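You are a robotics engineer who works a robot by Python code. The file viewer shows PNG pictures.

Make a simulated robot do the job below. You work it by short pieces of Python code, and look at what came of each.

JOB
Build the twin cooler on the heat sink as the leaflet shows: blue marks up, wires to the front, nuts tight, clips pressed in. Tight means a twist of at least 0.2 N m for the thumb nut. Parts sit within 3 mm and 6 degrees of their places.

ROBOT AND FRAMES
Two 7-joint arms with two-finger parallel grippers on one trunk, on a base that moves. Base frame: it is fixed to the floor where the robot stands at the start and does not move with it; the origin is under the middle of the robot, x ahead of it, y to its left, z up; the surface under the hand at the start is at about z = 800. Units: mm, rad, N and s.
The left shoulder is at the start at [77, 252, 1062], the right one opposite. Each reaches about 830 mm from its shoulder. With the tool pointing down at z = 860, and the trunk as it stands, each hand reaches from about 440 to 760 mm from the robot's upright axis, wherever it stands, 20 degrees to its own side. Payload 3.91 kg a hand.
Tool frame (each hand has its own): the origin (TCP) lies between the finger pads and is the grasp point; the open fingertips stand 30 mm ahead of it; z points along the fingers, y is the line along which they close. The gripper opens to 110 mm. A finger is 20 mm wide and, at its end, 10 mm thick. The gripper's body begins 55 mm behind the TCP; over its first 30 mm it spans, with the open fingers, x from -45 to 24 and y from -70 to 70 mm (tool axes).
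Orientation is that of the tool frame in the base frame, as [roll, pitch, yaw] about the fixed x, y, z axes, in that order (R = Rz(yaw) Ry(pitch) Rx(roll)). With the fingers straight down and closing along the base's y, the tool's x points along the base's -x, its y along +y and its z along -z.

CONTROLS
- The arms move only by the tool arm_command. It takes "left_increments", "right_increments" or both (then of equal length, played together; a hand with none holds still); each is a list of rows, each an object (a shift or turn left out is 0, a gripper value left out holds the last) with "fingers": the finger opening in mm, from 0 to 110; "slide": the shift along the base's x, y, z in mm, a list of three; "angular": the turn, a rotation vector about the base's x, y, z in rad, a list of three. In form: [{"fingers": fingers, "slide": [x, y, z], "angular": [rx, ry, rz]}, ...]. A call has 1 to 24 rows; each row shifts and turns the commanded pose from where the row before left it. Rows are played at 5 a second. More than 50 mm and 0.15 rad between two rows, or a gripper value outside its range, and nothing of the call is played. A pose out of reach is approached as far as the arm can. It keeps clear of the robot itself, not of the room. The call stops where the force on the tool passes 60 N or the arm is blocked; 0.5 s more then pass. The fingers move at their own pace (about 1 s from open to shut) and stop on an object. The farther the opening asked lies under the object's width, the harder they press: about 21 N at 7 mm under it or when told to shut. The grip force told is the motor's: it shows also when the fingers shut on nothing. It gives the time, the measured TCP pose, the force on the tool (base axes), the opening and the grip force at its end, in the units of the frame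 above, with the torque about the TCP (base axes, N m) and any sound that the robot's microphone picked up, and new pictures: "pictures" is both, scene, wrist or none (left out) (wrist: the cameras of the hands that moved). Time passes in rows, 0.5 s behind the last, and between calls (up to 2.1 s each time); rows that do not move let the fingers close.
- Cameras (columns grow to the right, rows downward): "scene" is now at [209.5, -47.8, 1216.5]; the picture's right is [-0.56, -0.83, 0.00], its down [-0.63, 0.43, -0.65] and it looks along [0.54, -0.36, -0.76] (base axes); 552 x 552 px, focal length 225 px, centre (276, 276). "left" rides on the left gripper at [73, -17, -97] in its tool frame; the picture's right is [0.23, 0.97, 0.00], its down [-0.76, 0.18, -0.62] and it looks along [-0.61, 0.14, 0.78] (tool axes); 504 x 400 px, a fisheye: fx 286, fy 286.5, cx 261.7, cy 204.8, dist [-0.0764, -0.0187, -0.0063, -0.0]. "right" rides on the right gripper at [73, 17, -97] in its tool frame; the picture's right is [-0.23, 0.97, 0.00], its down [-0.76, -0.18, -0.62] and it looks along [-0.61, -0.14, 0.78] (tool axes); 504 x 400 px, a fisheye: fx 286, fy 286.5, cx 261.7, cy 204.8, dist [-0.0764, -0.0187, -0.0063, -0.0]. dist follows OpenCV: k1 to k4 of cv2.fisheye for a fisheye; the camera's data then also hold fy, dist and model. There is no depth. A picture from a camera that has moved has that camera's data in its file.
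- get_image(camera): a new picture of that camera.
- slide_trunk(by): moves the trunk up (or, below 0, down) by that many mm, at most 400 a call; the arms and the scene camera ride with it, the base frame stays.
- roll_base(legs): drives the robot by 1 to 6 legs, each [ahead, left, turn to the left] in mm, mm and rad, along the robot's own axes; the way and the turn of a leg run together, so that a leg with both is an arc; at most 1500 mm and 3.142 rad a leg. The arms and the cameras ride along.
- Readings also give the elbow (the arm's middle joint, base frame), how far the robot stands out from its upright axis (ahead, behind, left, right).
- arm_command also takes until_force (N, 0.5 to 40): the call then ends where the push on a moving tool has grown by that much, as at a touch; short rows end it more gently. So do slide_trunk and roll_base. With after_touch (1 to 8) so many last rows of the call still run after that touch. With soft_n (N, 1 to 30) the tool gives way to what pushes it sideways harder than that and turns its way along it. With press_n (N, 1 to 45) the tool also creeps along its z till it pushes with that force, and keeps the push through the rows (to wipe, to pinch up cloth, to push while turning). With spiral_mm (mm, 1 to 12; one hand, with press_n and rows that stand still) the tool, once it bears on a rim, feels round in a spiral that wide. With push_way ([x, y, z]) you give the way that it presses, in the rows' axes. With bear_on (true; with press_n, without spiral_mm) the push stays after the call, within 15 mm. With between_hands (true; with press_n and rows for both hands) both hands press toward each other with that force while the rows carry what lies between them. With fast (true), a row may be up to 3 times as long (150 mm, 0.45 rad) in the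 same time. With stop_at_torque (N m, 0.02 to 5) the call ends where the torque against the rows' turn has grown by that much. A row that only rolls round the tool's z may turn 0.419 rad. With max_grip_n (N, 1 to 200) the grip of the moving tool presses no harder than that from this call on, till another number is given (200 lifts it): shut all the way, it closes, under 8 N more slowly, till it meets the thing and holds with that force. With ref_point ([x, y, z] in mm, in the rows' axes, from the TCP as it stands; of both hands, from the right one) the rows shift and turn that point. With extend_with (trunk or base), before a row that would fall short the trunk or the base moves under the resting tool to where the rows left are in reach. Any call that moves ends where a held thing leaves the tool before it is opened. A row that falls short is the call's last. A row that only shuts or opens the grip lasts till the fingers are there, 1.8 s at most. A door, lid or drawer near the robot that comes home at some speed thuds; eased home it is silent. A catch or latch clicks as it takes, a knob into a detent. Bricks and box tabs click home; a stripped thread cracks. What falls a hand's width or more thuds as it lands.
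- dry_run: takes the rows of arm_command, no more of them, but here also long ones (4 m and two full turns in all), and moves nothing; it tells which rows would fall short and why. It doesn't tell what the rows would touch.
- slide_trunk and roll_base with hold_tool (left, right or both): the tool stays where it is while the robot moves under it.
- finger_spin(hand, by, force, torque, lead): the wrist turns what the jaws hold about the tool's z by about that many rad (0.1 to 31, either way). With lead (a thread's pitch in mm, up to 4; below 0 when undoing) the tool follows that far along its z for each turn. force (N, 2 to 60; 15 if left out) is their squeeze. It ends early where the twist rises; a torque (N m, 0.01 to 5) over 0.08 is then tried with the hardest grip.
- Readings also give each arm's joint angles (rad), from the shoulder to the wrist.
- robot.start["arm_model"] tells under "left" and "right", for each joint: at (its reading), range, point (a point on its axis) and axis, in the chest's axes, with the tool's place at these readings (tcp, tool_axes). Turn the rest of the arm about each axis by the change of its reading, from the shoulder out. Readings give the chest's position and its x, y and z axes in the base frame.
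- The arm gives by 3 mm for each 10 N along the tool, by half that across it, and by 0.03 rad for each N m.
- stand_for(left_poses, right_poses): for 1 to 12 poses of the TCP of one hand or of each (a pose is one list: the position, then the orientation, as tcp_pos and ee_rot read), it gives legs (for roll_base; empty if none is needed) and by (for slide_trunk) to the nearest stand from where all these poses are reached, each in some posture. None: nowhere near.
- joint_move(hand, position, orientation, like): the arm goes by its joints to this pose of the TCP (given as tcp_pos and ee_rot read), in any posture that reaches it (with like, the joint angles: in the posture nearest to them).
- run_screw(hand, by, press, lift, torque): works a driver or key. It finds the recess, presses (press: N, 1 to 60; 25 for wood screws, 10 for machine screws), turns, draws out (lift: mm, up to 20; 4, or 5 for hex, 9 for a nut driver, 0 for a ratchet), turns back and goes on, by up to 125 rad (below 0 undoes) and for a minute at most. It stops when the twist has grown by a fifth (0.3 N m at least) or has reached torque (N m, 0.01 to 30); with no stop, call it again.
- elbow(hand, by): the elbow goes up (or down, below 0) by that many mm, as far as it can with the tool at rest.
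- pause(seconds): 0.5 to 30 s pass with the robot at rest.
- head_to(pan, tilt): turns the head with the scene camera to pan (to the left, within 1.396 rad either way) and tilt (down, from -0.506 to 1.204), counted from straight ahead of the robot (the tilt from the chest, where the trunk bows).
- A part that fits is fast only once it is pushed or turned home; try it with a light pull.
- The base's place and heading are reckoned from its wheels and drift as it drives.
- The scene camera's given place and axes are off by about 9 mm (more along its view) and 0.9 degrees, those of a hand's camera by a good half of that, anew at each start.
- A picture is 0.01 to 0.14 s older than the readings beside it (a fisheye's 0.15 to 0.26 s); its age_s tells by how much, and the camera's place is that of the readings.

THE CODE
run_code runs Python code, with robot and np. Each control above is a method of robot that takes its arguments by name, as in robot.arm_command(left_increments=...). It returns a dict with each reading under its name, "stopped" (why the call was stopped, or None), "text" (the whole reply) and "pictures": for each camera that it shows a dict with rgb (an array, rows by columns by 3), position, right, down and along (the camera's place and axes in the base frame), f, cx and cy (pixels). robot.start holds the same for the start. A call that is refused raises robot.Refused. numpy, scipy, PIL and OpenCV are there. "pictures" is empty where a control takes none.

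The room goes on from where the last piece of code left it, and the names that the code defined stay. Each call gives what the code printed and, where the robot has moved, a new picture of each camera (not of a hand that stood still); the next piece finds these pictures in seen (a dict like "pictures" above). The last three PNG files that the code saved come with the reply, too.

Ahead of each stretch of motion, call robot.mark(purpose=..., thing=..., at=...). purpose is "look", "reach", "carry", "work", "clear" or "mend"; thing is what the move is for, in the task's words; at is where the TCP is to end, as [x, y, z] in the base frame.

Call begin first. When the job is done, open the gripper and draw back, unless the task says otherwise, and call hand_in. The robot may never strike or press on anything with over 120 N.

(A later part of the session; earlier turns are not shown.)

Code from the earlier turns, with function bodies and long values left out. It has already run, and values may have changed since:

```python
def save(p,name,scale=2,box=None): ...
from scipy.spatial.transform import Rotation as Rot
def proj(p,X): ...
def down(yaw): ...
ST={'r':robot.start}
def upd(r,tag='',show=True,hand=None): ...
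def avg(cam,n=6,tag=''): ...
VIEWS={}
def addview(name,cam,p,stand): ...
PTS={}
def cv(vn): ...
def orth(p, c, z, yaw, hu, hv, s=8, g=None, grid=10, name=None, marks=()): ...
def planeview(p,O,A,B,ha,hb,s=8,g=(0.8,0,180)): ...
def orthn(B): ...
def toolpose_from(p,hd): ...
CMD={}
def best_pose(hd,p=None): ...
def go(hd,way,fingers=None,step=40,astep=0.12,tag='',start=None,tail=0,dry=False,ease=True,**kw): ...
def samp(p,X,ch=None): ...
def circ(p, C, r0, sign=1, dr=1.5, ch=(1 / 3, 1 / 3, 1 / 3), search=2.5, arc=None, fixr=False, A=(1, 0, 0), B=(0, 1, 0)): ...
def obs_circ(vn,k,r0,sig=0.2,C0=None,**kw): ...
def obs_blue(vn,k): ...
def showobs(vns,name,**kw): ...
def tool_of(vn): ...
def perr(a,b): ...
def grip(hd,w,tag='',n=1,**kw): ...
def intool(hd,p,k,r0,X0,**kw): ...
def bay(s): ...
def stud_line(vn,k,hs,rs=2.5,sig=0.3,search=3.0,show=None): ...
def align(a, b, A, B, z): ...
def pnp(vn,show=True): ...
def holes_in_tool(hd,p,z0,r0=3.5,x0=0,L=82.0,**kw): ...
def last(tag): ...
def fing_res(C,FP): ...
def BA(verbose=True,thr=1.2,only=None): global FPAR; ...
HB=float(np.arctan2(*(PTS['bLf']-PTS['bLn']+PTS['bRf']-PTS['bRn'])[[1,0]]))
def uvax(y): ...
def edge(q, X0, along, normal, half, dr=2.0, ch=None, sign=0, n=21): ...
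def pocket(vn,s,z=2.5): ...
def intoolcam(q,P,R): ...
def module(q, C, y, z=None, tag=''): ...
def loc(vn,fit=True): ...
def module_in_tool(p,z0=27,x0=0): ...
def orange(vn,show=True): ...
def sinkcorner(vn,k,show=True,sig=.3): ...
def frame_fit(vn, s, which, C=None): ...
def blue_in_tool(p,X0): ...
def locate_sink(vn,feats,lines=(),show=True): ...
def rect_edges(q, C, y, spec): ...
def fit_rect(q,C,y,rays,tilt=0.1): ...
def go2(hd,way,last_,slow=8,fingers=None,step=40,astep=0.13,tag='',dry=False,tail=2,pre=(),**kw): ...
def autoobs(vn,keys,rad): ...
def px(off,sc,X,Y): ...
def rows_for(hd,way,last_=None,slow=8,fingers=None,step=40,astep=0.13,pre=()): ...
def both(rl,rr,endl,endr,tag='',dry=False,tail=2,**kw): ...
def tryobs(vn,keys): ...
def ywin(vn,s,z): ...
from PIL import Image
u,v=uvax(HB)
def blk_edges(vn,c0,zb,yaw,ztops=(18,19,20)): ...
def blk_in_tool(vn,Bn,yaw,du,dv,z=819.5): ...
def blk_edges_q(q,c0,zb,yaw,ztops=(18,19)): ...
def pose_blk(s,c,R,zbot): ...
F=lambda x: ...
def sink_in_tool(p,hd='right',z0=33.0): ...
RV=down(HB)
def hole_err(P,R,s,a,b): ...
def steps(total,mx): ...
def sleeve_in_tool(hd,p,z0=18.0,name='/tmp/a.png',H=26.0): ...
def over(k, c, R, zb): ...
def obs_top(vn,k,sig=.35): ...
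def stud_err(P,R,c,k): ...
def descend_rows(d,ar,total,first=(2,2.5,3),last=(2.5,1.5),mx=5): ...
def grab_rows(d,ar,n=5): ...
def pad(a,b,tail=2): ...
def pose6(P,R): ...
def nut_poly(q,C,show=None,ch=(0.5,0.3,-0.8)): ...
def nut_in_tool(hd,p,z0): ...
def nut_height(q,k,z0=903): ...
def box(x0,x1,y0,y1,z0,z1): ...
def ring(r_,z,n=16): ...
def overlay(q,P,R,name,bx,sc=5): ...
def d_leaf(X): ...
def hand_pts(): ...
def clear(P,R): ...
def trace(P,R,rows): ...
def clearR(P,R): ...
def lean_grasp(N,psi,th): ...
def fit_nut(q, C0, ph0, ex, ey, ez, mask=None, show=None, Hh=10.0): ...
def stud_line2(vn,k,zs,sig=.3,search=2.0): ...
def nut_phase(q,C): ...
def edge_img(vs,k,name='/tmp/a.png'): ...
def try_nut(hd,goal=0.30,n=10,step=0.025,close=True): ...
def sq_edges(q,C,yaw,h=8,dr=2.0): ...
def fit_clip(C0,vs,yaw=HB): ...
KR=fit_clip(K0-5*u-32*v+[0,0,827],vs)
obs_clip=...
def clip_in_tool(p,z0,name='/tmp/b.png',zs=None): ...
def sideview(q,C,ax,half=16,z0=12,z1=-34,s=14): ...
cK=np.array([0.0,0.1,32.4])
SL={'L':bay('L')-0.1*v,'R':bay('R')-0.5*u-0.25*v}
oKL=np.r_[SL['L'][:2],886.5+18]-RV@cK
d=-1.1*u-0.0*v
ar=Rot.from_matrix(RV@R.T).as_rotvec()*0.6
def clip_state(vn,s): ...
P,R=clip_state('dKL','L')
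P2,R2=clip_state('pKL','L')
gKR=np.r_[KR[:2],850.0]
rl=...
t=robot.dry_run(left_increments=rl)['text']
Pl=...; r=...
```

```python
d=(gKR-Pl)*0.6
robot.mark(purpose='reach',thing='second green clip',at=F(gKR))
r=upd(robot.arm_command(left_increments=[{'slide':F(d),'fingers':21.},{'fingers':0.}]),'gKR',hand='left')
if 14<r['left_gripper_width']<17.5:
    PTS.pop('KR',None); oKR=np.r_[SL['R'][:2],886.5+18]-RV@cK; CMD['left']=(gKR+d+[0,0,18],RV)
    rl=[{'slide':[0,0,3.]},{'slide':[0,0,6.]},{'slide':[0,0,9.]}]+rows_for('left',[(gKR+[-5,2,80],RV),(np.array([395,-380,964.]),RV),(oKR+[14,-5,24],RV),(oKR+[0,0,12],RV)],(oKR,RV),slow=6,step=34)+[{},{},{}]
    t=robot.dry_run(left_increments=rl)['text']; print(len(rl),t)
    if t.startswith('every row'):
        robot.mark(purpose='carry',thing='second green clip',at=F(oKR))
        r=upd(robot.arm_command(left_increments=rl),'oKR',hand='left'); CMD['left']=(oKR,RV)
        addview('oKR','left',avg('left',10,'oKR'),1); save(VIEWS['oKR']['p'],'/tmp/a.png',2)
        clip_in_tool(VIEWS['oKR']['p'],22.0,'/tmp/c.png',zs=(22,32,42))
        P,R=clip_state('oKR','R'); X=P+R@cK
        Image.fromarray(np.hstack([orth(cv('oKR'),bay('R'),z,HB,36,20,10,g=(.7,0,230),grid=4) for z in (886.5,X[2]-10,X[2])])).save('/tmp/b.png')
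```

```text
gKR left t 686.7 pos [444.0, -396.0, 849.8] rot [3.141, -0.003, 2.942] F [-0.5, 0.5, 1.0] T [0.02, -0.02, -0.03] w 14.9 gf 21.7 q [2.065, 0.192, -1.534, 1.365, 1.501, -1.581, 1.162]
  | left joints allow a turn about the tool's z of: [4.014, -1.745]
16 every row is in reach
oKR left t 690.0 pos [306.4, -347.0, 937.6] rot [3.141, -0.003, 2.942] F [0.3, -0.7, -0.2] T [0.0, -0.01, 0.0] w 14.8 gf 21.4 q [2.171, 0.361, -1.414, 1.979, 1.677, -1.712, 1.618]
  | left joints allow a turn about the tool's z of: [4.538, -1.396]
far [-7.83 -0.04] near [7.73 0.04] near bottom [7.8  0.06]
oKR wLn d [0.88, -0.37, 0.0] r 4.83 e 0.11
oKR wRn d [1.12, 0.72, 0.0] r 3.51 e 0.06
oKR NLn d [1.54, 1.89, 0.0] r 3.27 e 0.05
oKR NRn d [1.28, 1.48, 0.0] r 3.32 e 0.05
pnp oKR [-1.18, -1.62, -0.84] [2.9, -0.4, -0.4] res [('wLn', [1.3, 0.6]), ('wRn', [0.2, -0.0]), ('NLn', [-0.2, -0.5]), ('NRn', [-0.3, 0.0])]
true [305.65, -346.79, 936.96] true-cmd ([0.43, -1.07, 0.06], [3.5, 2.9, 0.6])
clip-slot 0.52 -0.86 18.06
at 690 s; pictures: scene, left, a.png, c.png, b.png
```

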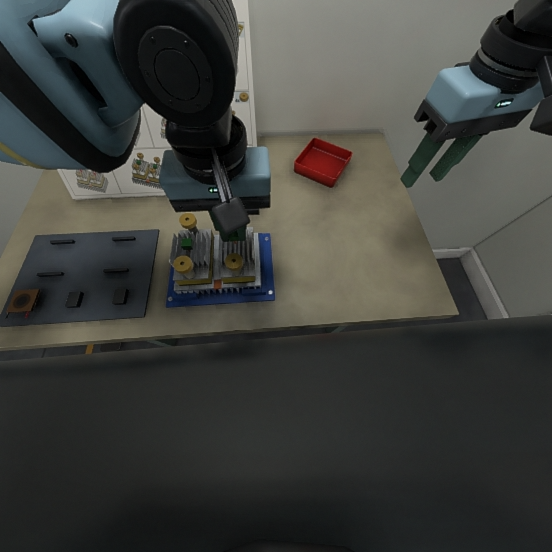

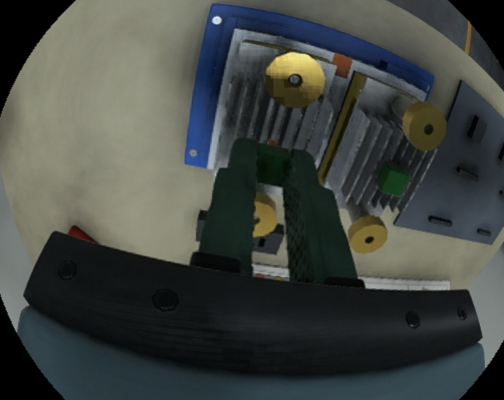

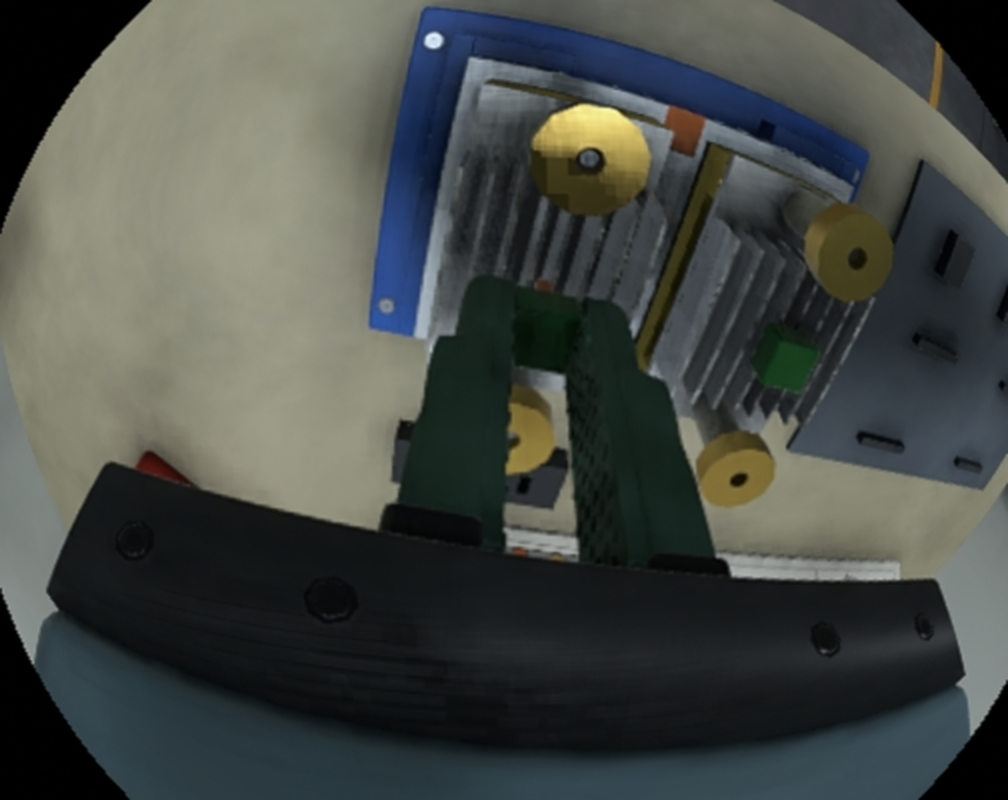

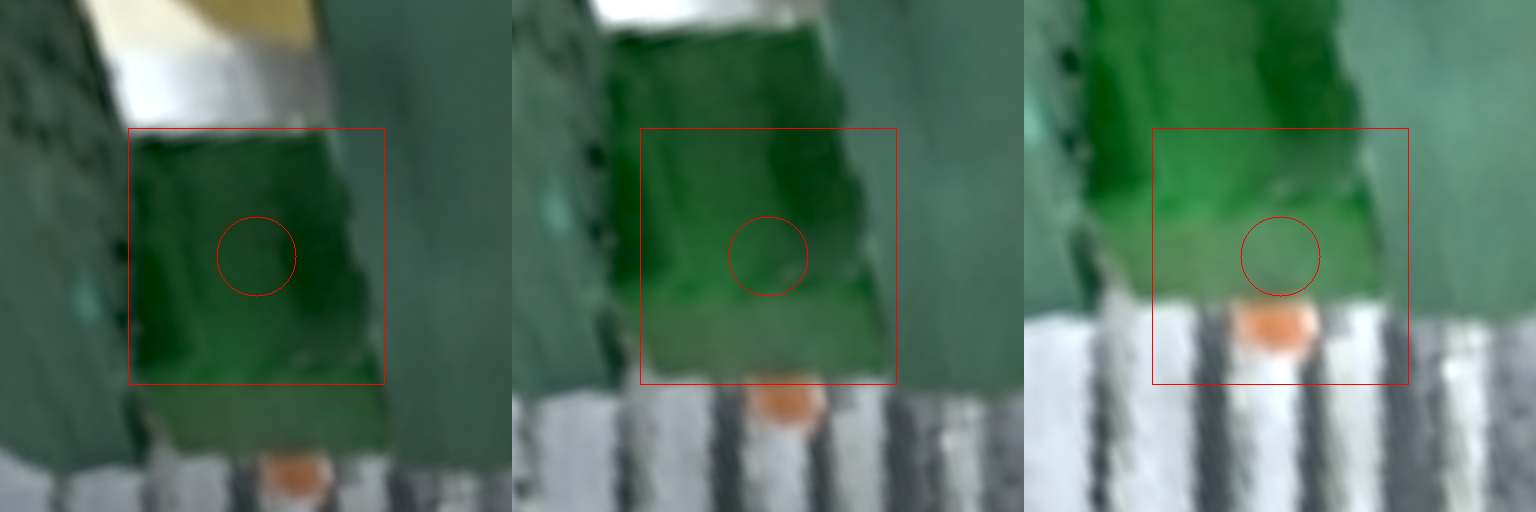

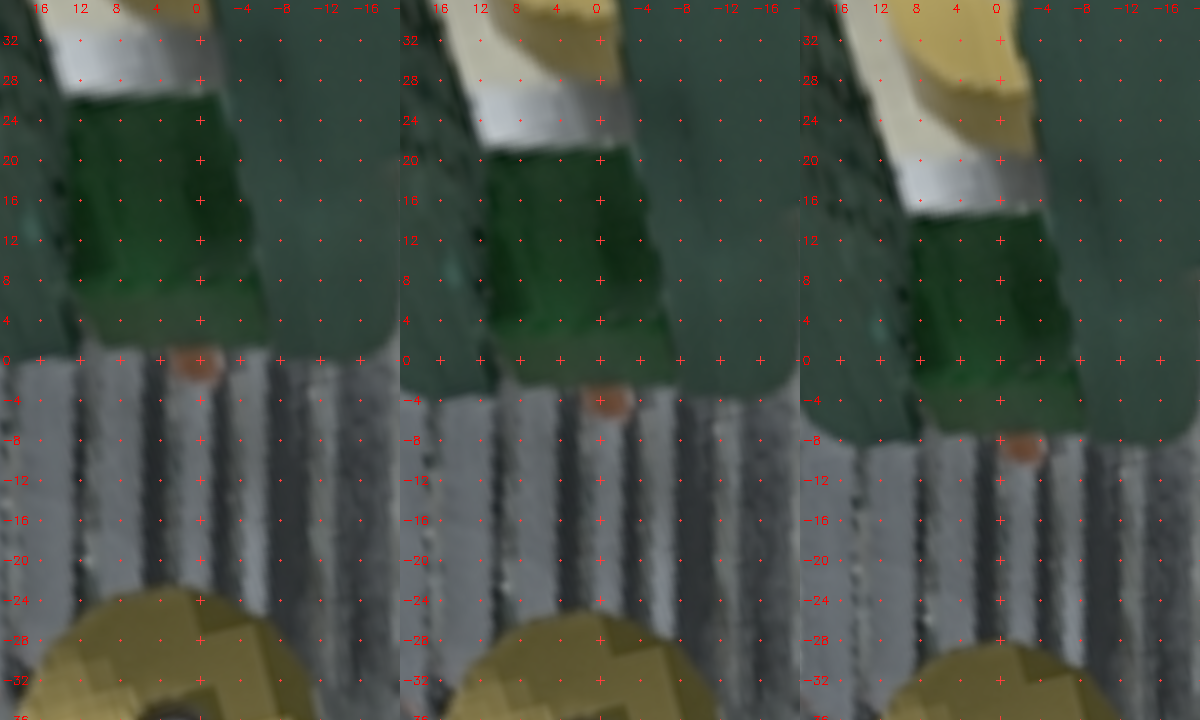

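```python
d=-0.4*u+0.7*v; ar=Rot.from_matrix(RV@R.T).as_rotvec()*0.5
rl=[{'slide':[float(d[0]),float(d[1]),-1.5],'angular':F(ar)}]+[{'slide':[0,0,-2.]} for _ in range(10)]+[{}]
robot.mark(purpose='work',thing='second green clip',at=[float(oKR[0]),float(oKR[1]),919.])
r=upd(robot.arm_command(left_increments=rl,until_force=9),'dKR',hand='left'); CMD['left']=None
addview('dKR','left',avg('left',10,'dKR'),1); save(VIEWS['dKR']['p'],'/tmp/a.png',2)
P,R=clip_state('dKR','R'); clip_in_tool(VIEWS['dKR']['p'],22.0)
```

```text
dKR left t 693.0 pos [305.1, -345.5, 919.5] rot [-3.14, -0.003, 2.94] F [-0.3, -0.8, -0.4] T [0.01, 0.01, 0.02] w 14.8 gf 21.0 q [2.14, 0.37, -1.435, 1.993, 1.637, -1.693, 1.618]
STOPPED stopped in row 12 (left hand): the force on the tool changed by as much as was asked; the commanded pose now lies on the row's line, as far along as the tool got
  | left joints allow a turn about the tool's z of: [4.538, -1.396]
  | heard: snap
  | stopped in row 12 (left hand): the force on the tool changed by as much as was asked; the commanded pose now lies on the row's line, as far along as the tool got
dKR wLn d [-0.15, -0.76, 0.0] r 4.68 e 0.21
dKR wRn d [-0.21, 0.27, 0.0] r 3.44 e 0.06
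dKR NLn d [0.24, 1.27, 0.0] r 3.24 e 0.04
dKR NRn d [-0.05, 0.98, 0.0] r 3.31 e 0.04
pnp dKR [0.09, -1.14, -0.64] [3.1, -0.5, 0.1] res [('wLn', [1.2, 0.4]), ('wRn', [0.2, 0.0]), ('NLn', [-0.1, -0.5]), ('NRn', [-0.3, 0.1])]
true [305.15, -346.0, 919.18] true-cmd None
clip-slot -0.1 -0.24 0.28
far [-7.88  0.  ] near [7.81 0.03] near bottom [ 7.81 -0.02]
at 693 s; pictures: scene, left, a.png, b.png
```

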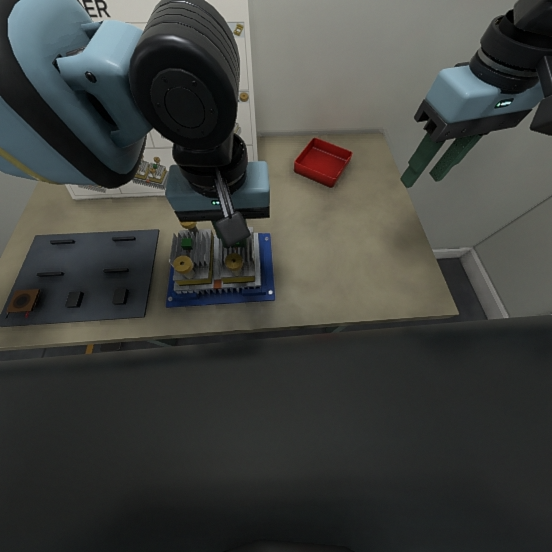

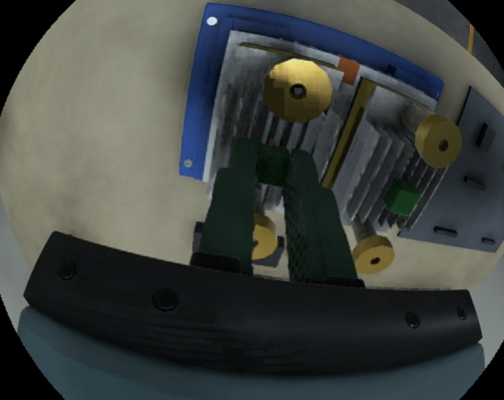

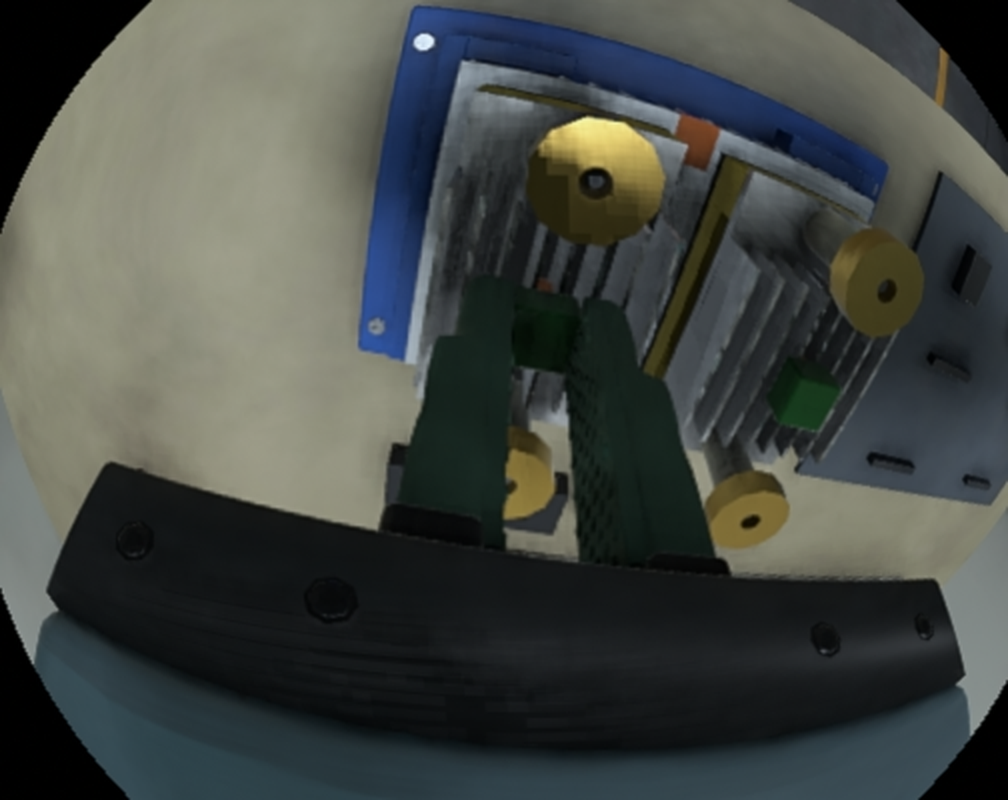

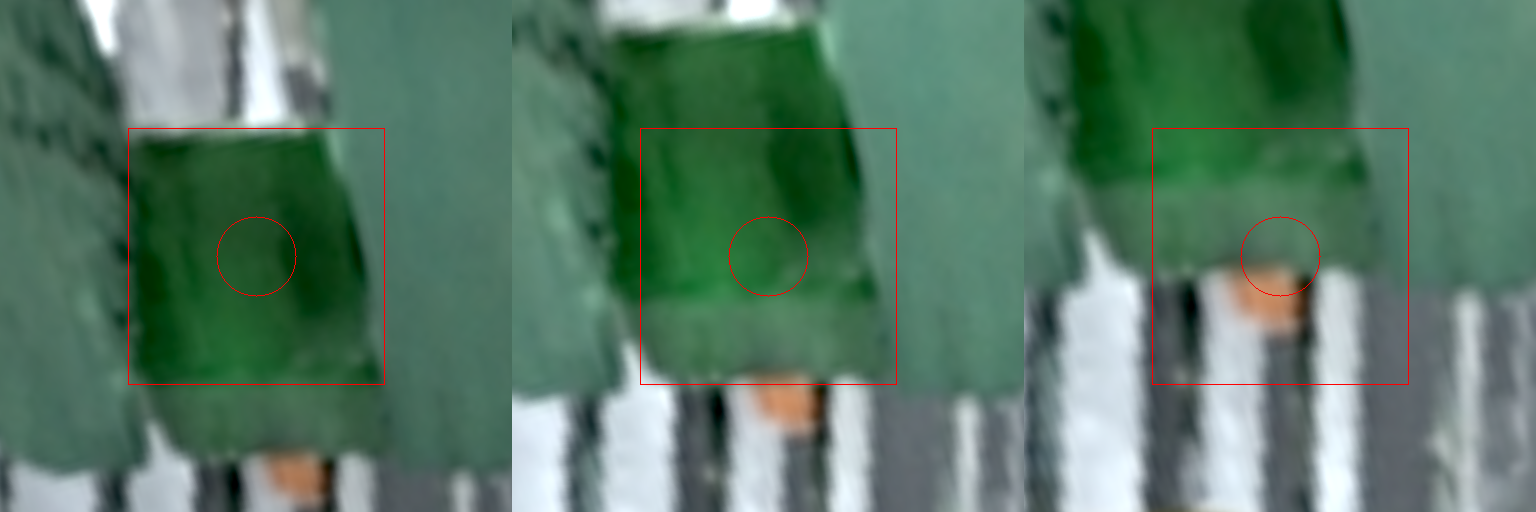

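```python
robot.mark(purpose='work',thing='second green clip, light pull',at=F(P+[0,0,1]))
z0=ST['r']['left_tcp_pos'][2]
r=upd(robot.arm_command(left_increments=[{'slide':[0,0,0.5]},{'slide':[0,0,0.5]},{},{},{}]),'pKR',hand='left'); print(r['left_mean force'])
if r['left_mean force'][2]<-1.8 and r['left_tcp_pos'][2]-z0<0.6:
    Pl=P+[0,0,1.0]; CMD['left']=(Pl+[0,0,26],RV); restL=np.array([370,-60,990.])
    rl=[{'fingers':30.},{'slide':[0,0,9.]},{'slide':[0,0,17.]}]+rows_for('left',[(np.array([325,-270,975.]),RV),(restL,down(-0.6))],step=42,fingers=40)+[{},{}]
    t=robot.dry_run(left_increments=rl)['text']; print(len(rl),t)
    if t.startswith('every row'):
        robot.mark(purpose='clear',thing='finished twin cooler',at=F(restL))
        r=upd(robot.arm_command(left_increments=rl),'end',hand='left'); CMD['left']=(restL,down(-0.6))
        addview('sJ','scene',avg('scene',12,'sJ'),1); addview('lJ','left',avg('left',12,'lJ'),1)
        save(VIEWS['sJ']['p'],'/tmp/a.png',8,(150,190,290,315)); save(VIEWS['sJ']['p'],'/tmp/b.png',2,(0,0,552,360)); save(VIEWS['lJ']['p'],'/tmp/c.png',2)
```

```text
pKR left t 694.0 pos [305.1, -345.5, 919.5] rot [-3.14, -0.004, 2.94] F [0.4, 0.0, -2.7] T [0.06, 0.03, 0.01] w 14.8 gf 20.9 q [2.14, 0.368, -1.435, 1.991, 1.639, -1.693, 1.618]
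  | left joints allow a turn about the tool's z of: [4.538, -1.396]
[-0.36, -0.45, -2.62]
14 every row is in reach
end left t 697.2 pos [371.1, -57.8, 990.0] rot [-3.14, -0.007, 2.543] F [0.3, -0.9, -0.3] T [-0.02, -0.01, -0.02] w 40.0 gf 0.1 q [2.215, 1.194, -1.285, 2.096, 1.791, -1.869, 0.532]
  | left joints allow a turn about the tool's z of: [3.491, -2.443]
at 697 s; pictures: scene, left, a.png, b.png, c.png
```

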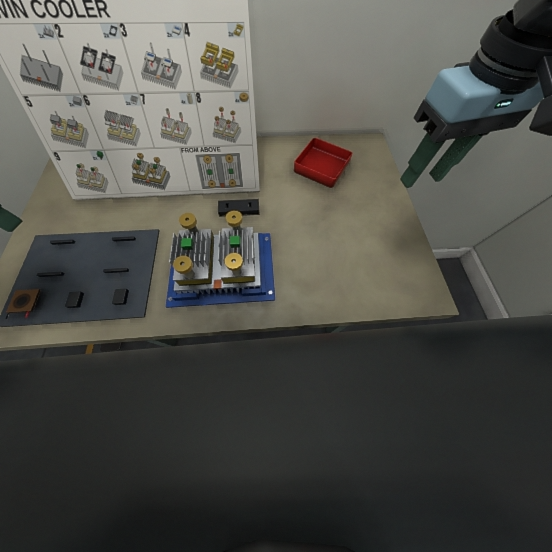

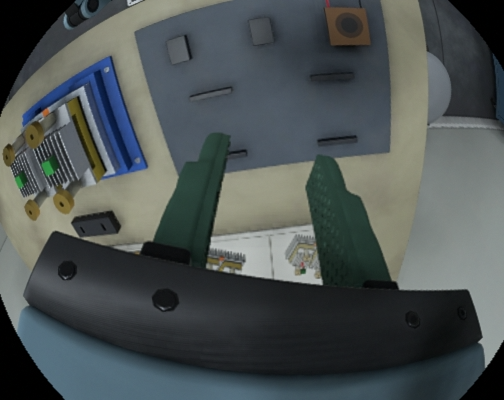

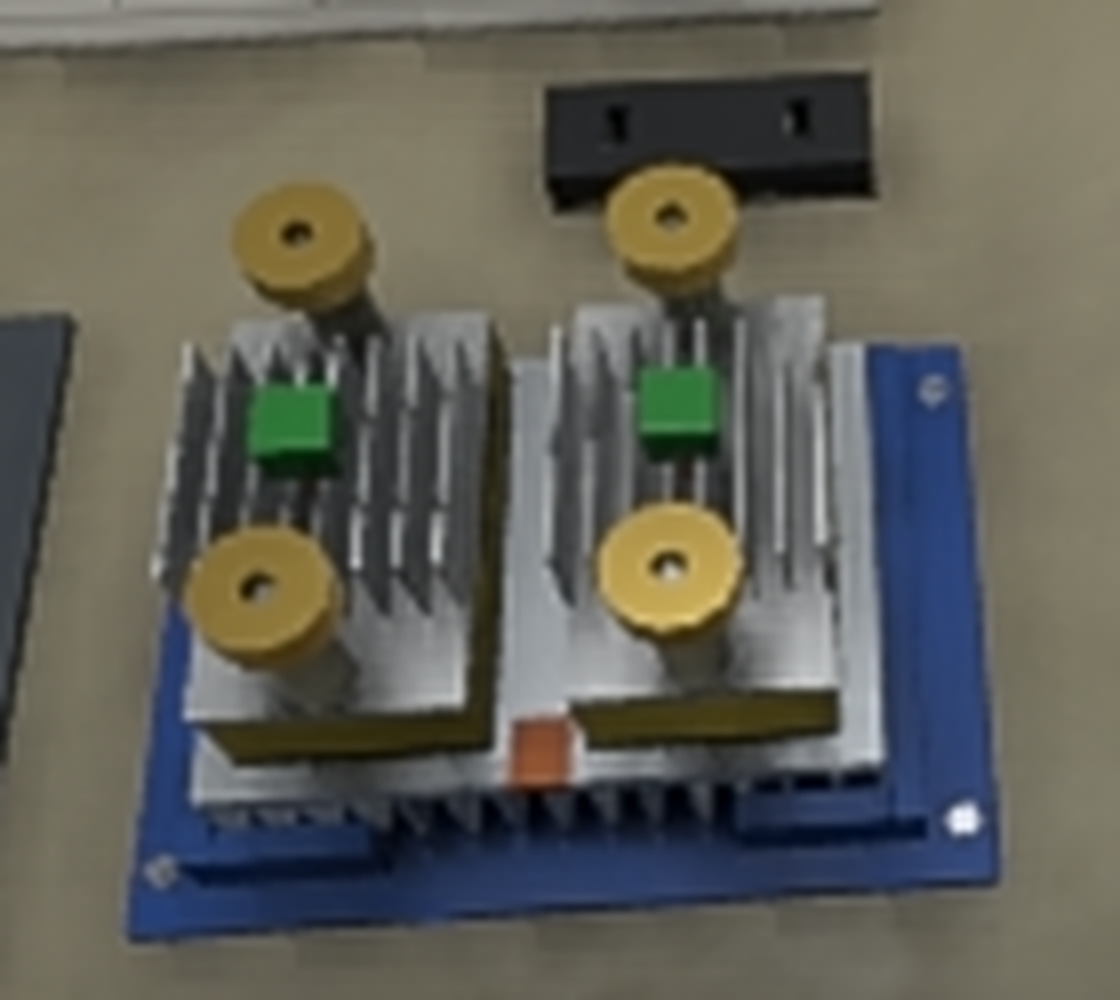

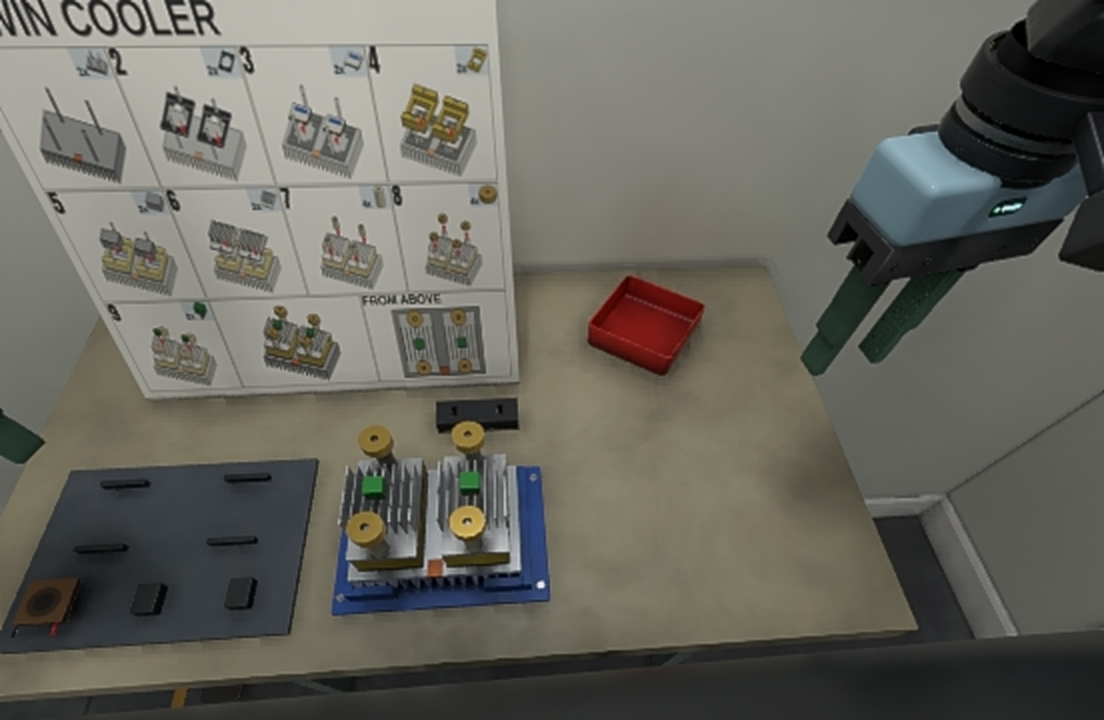

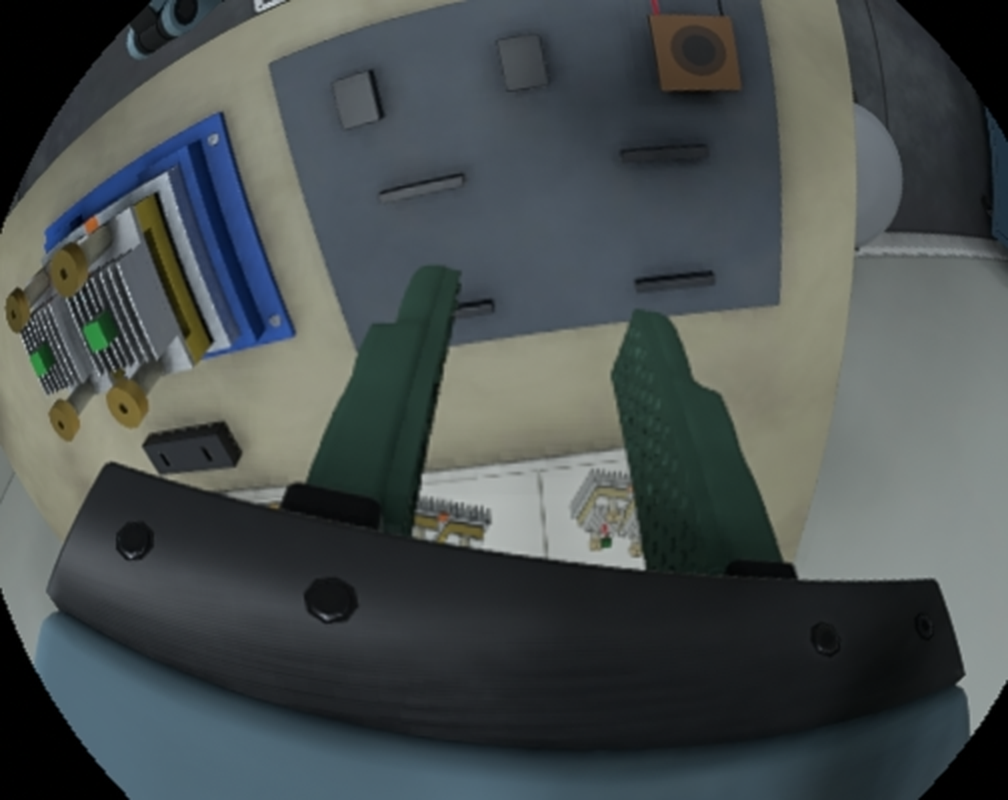

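```python
from PIL import Image
for cam in ("scene","left"):
    r = robot.get_image(camera=cam)
    p = r["pictures"][cam]
    im = Image.fromarray(np.asarray(p["rgb"]).astype(np.uint8))
    im = im.resize((im.width*2, im.height*2), Image.LANCZOS)
    im.save(f"final_{cam}.png")
print(r["text"][:1500])
```

```text
taken
at 697 s; pictures: final_scene.png, final_left.png
```

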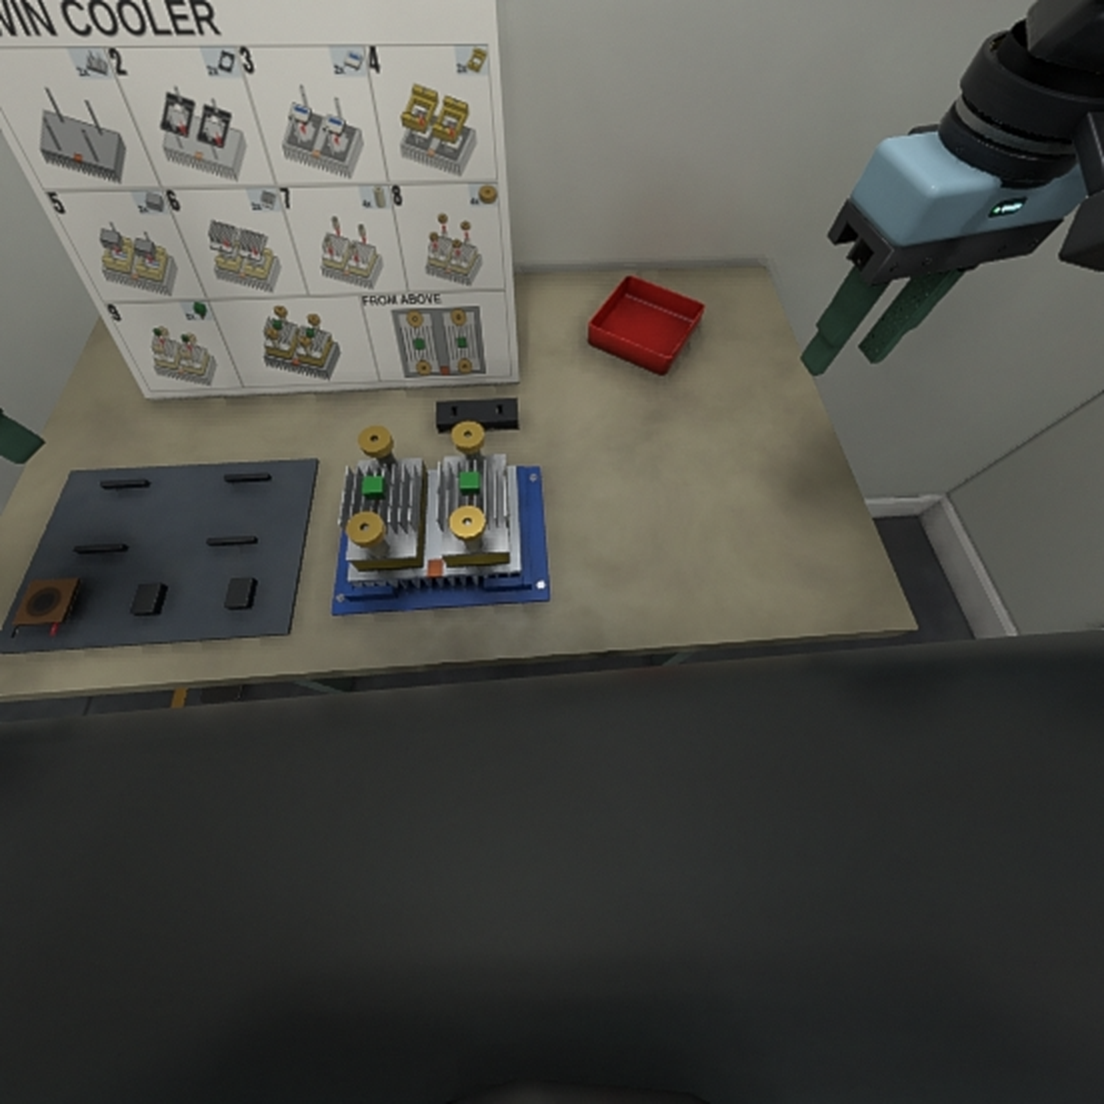

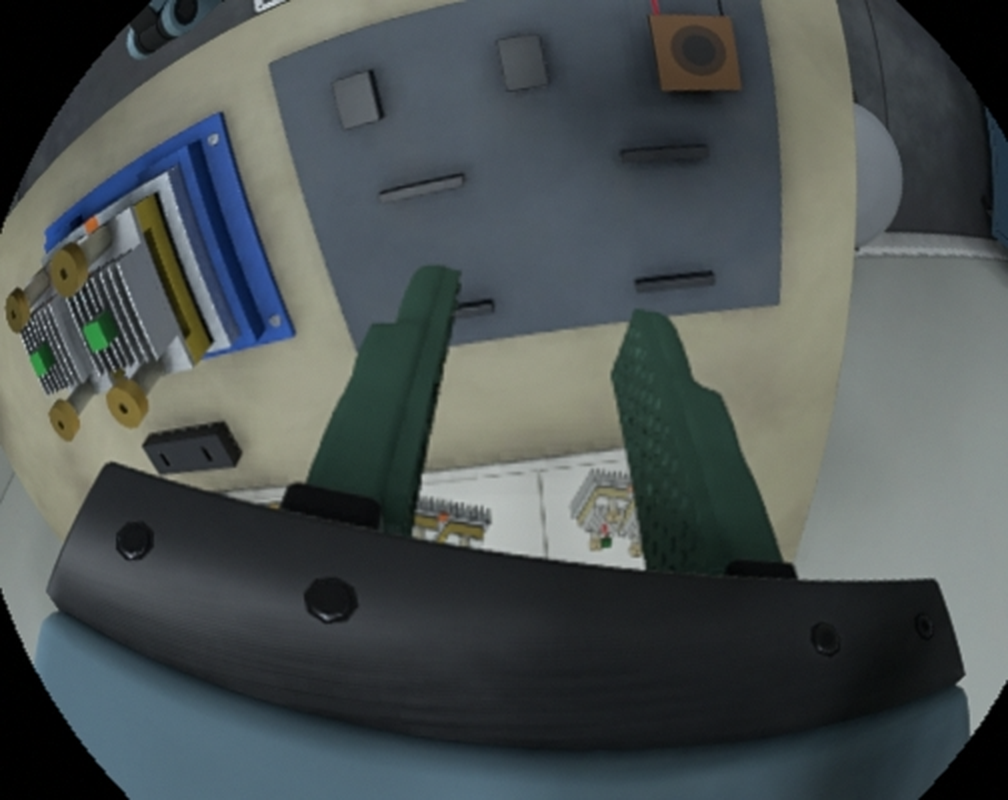

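Request:
hand_in()

```text
Handed in.
```

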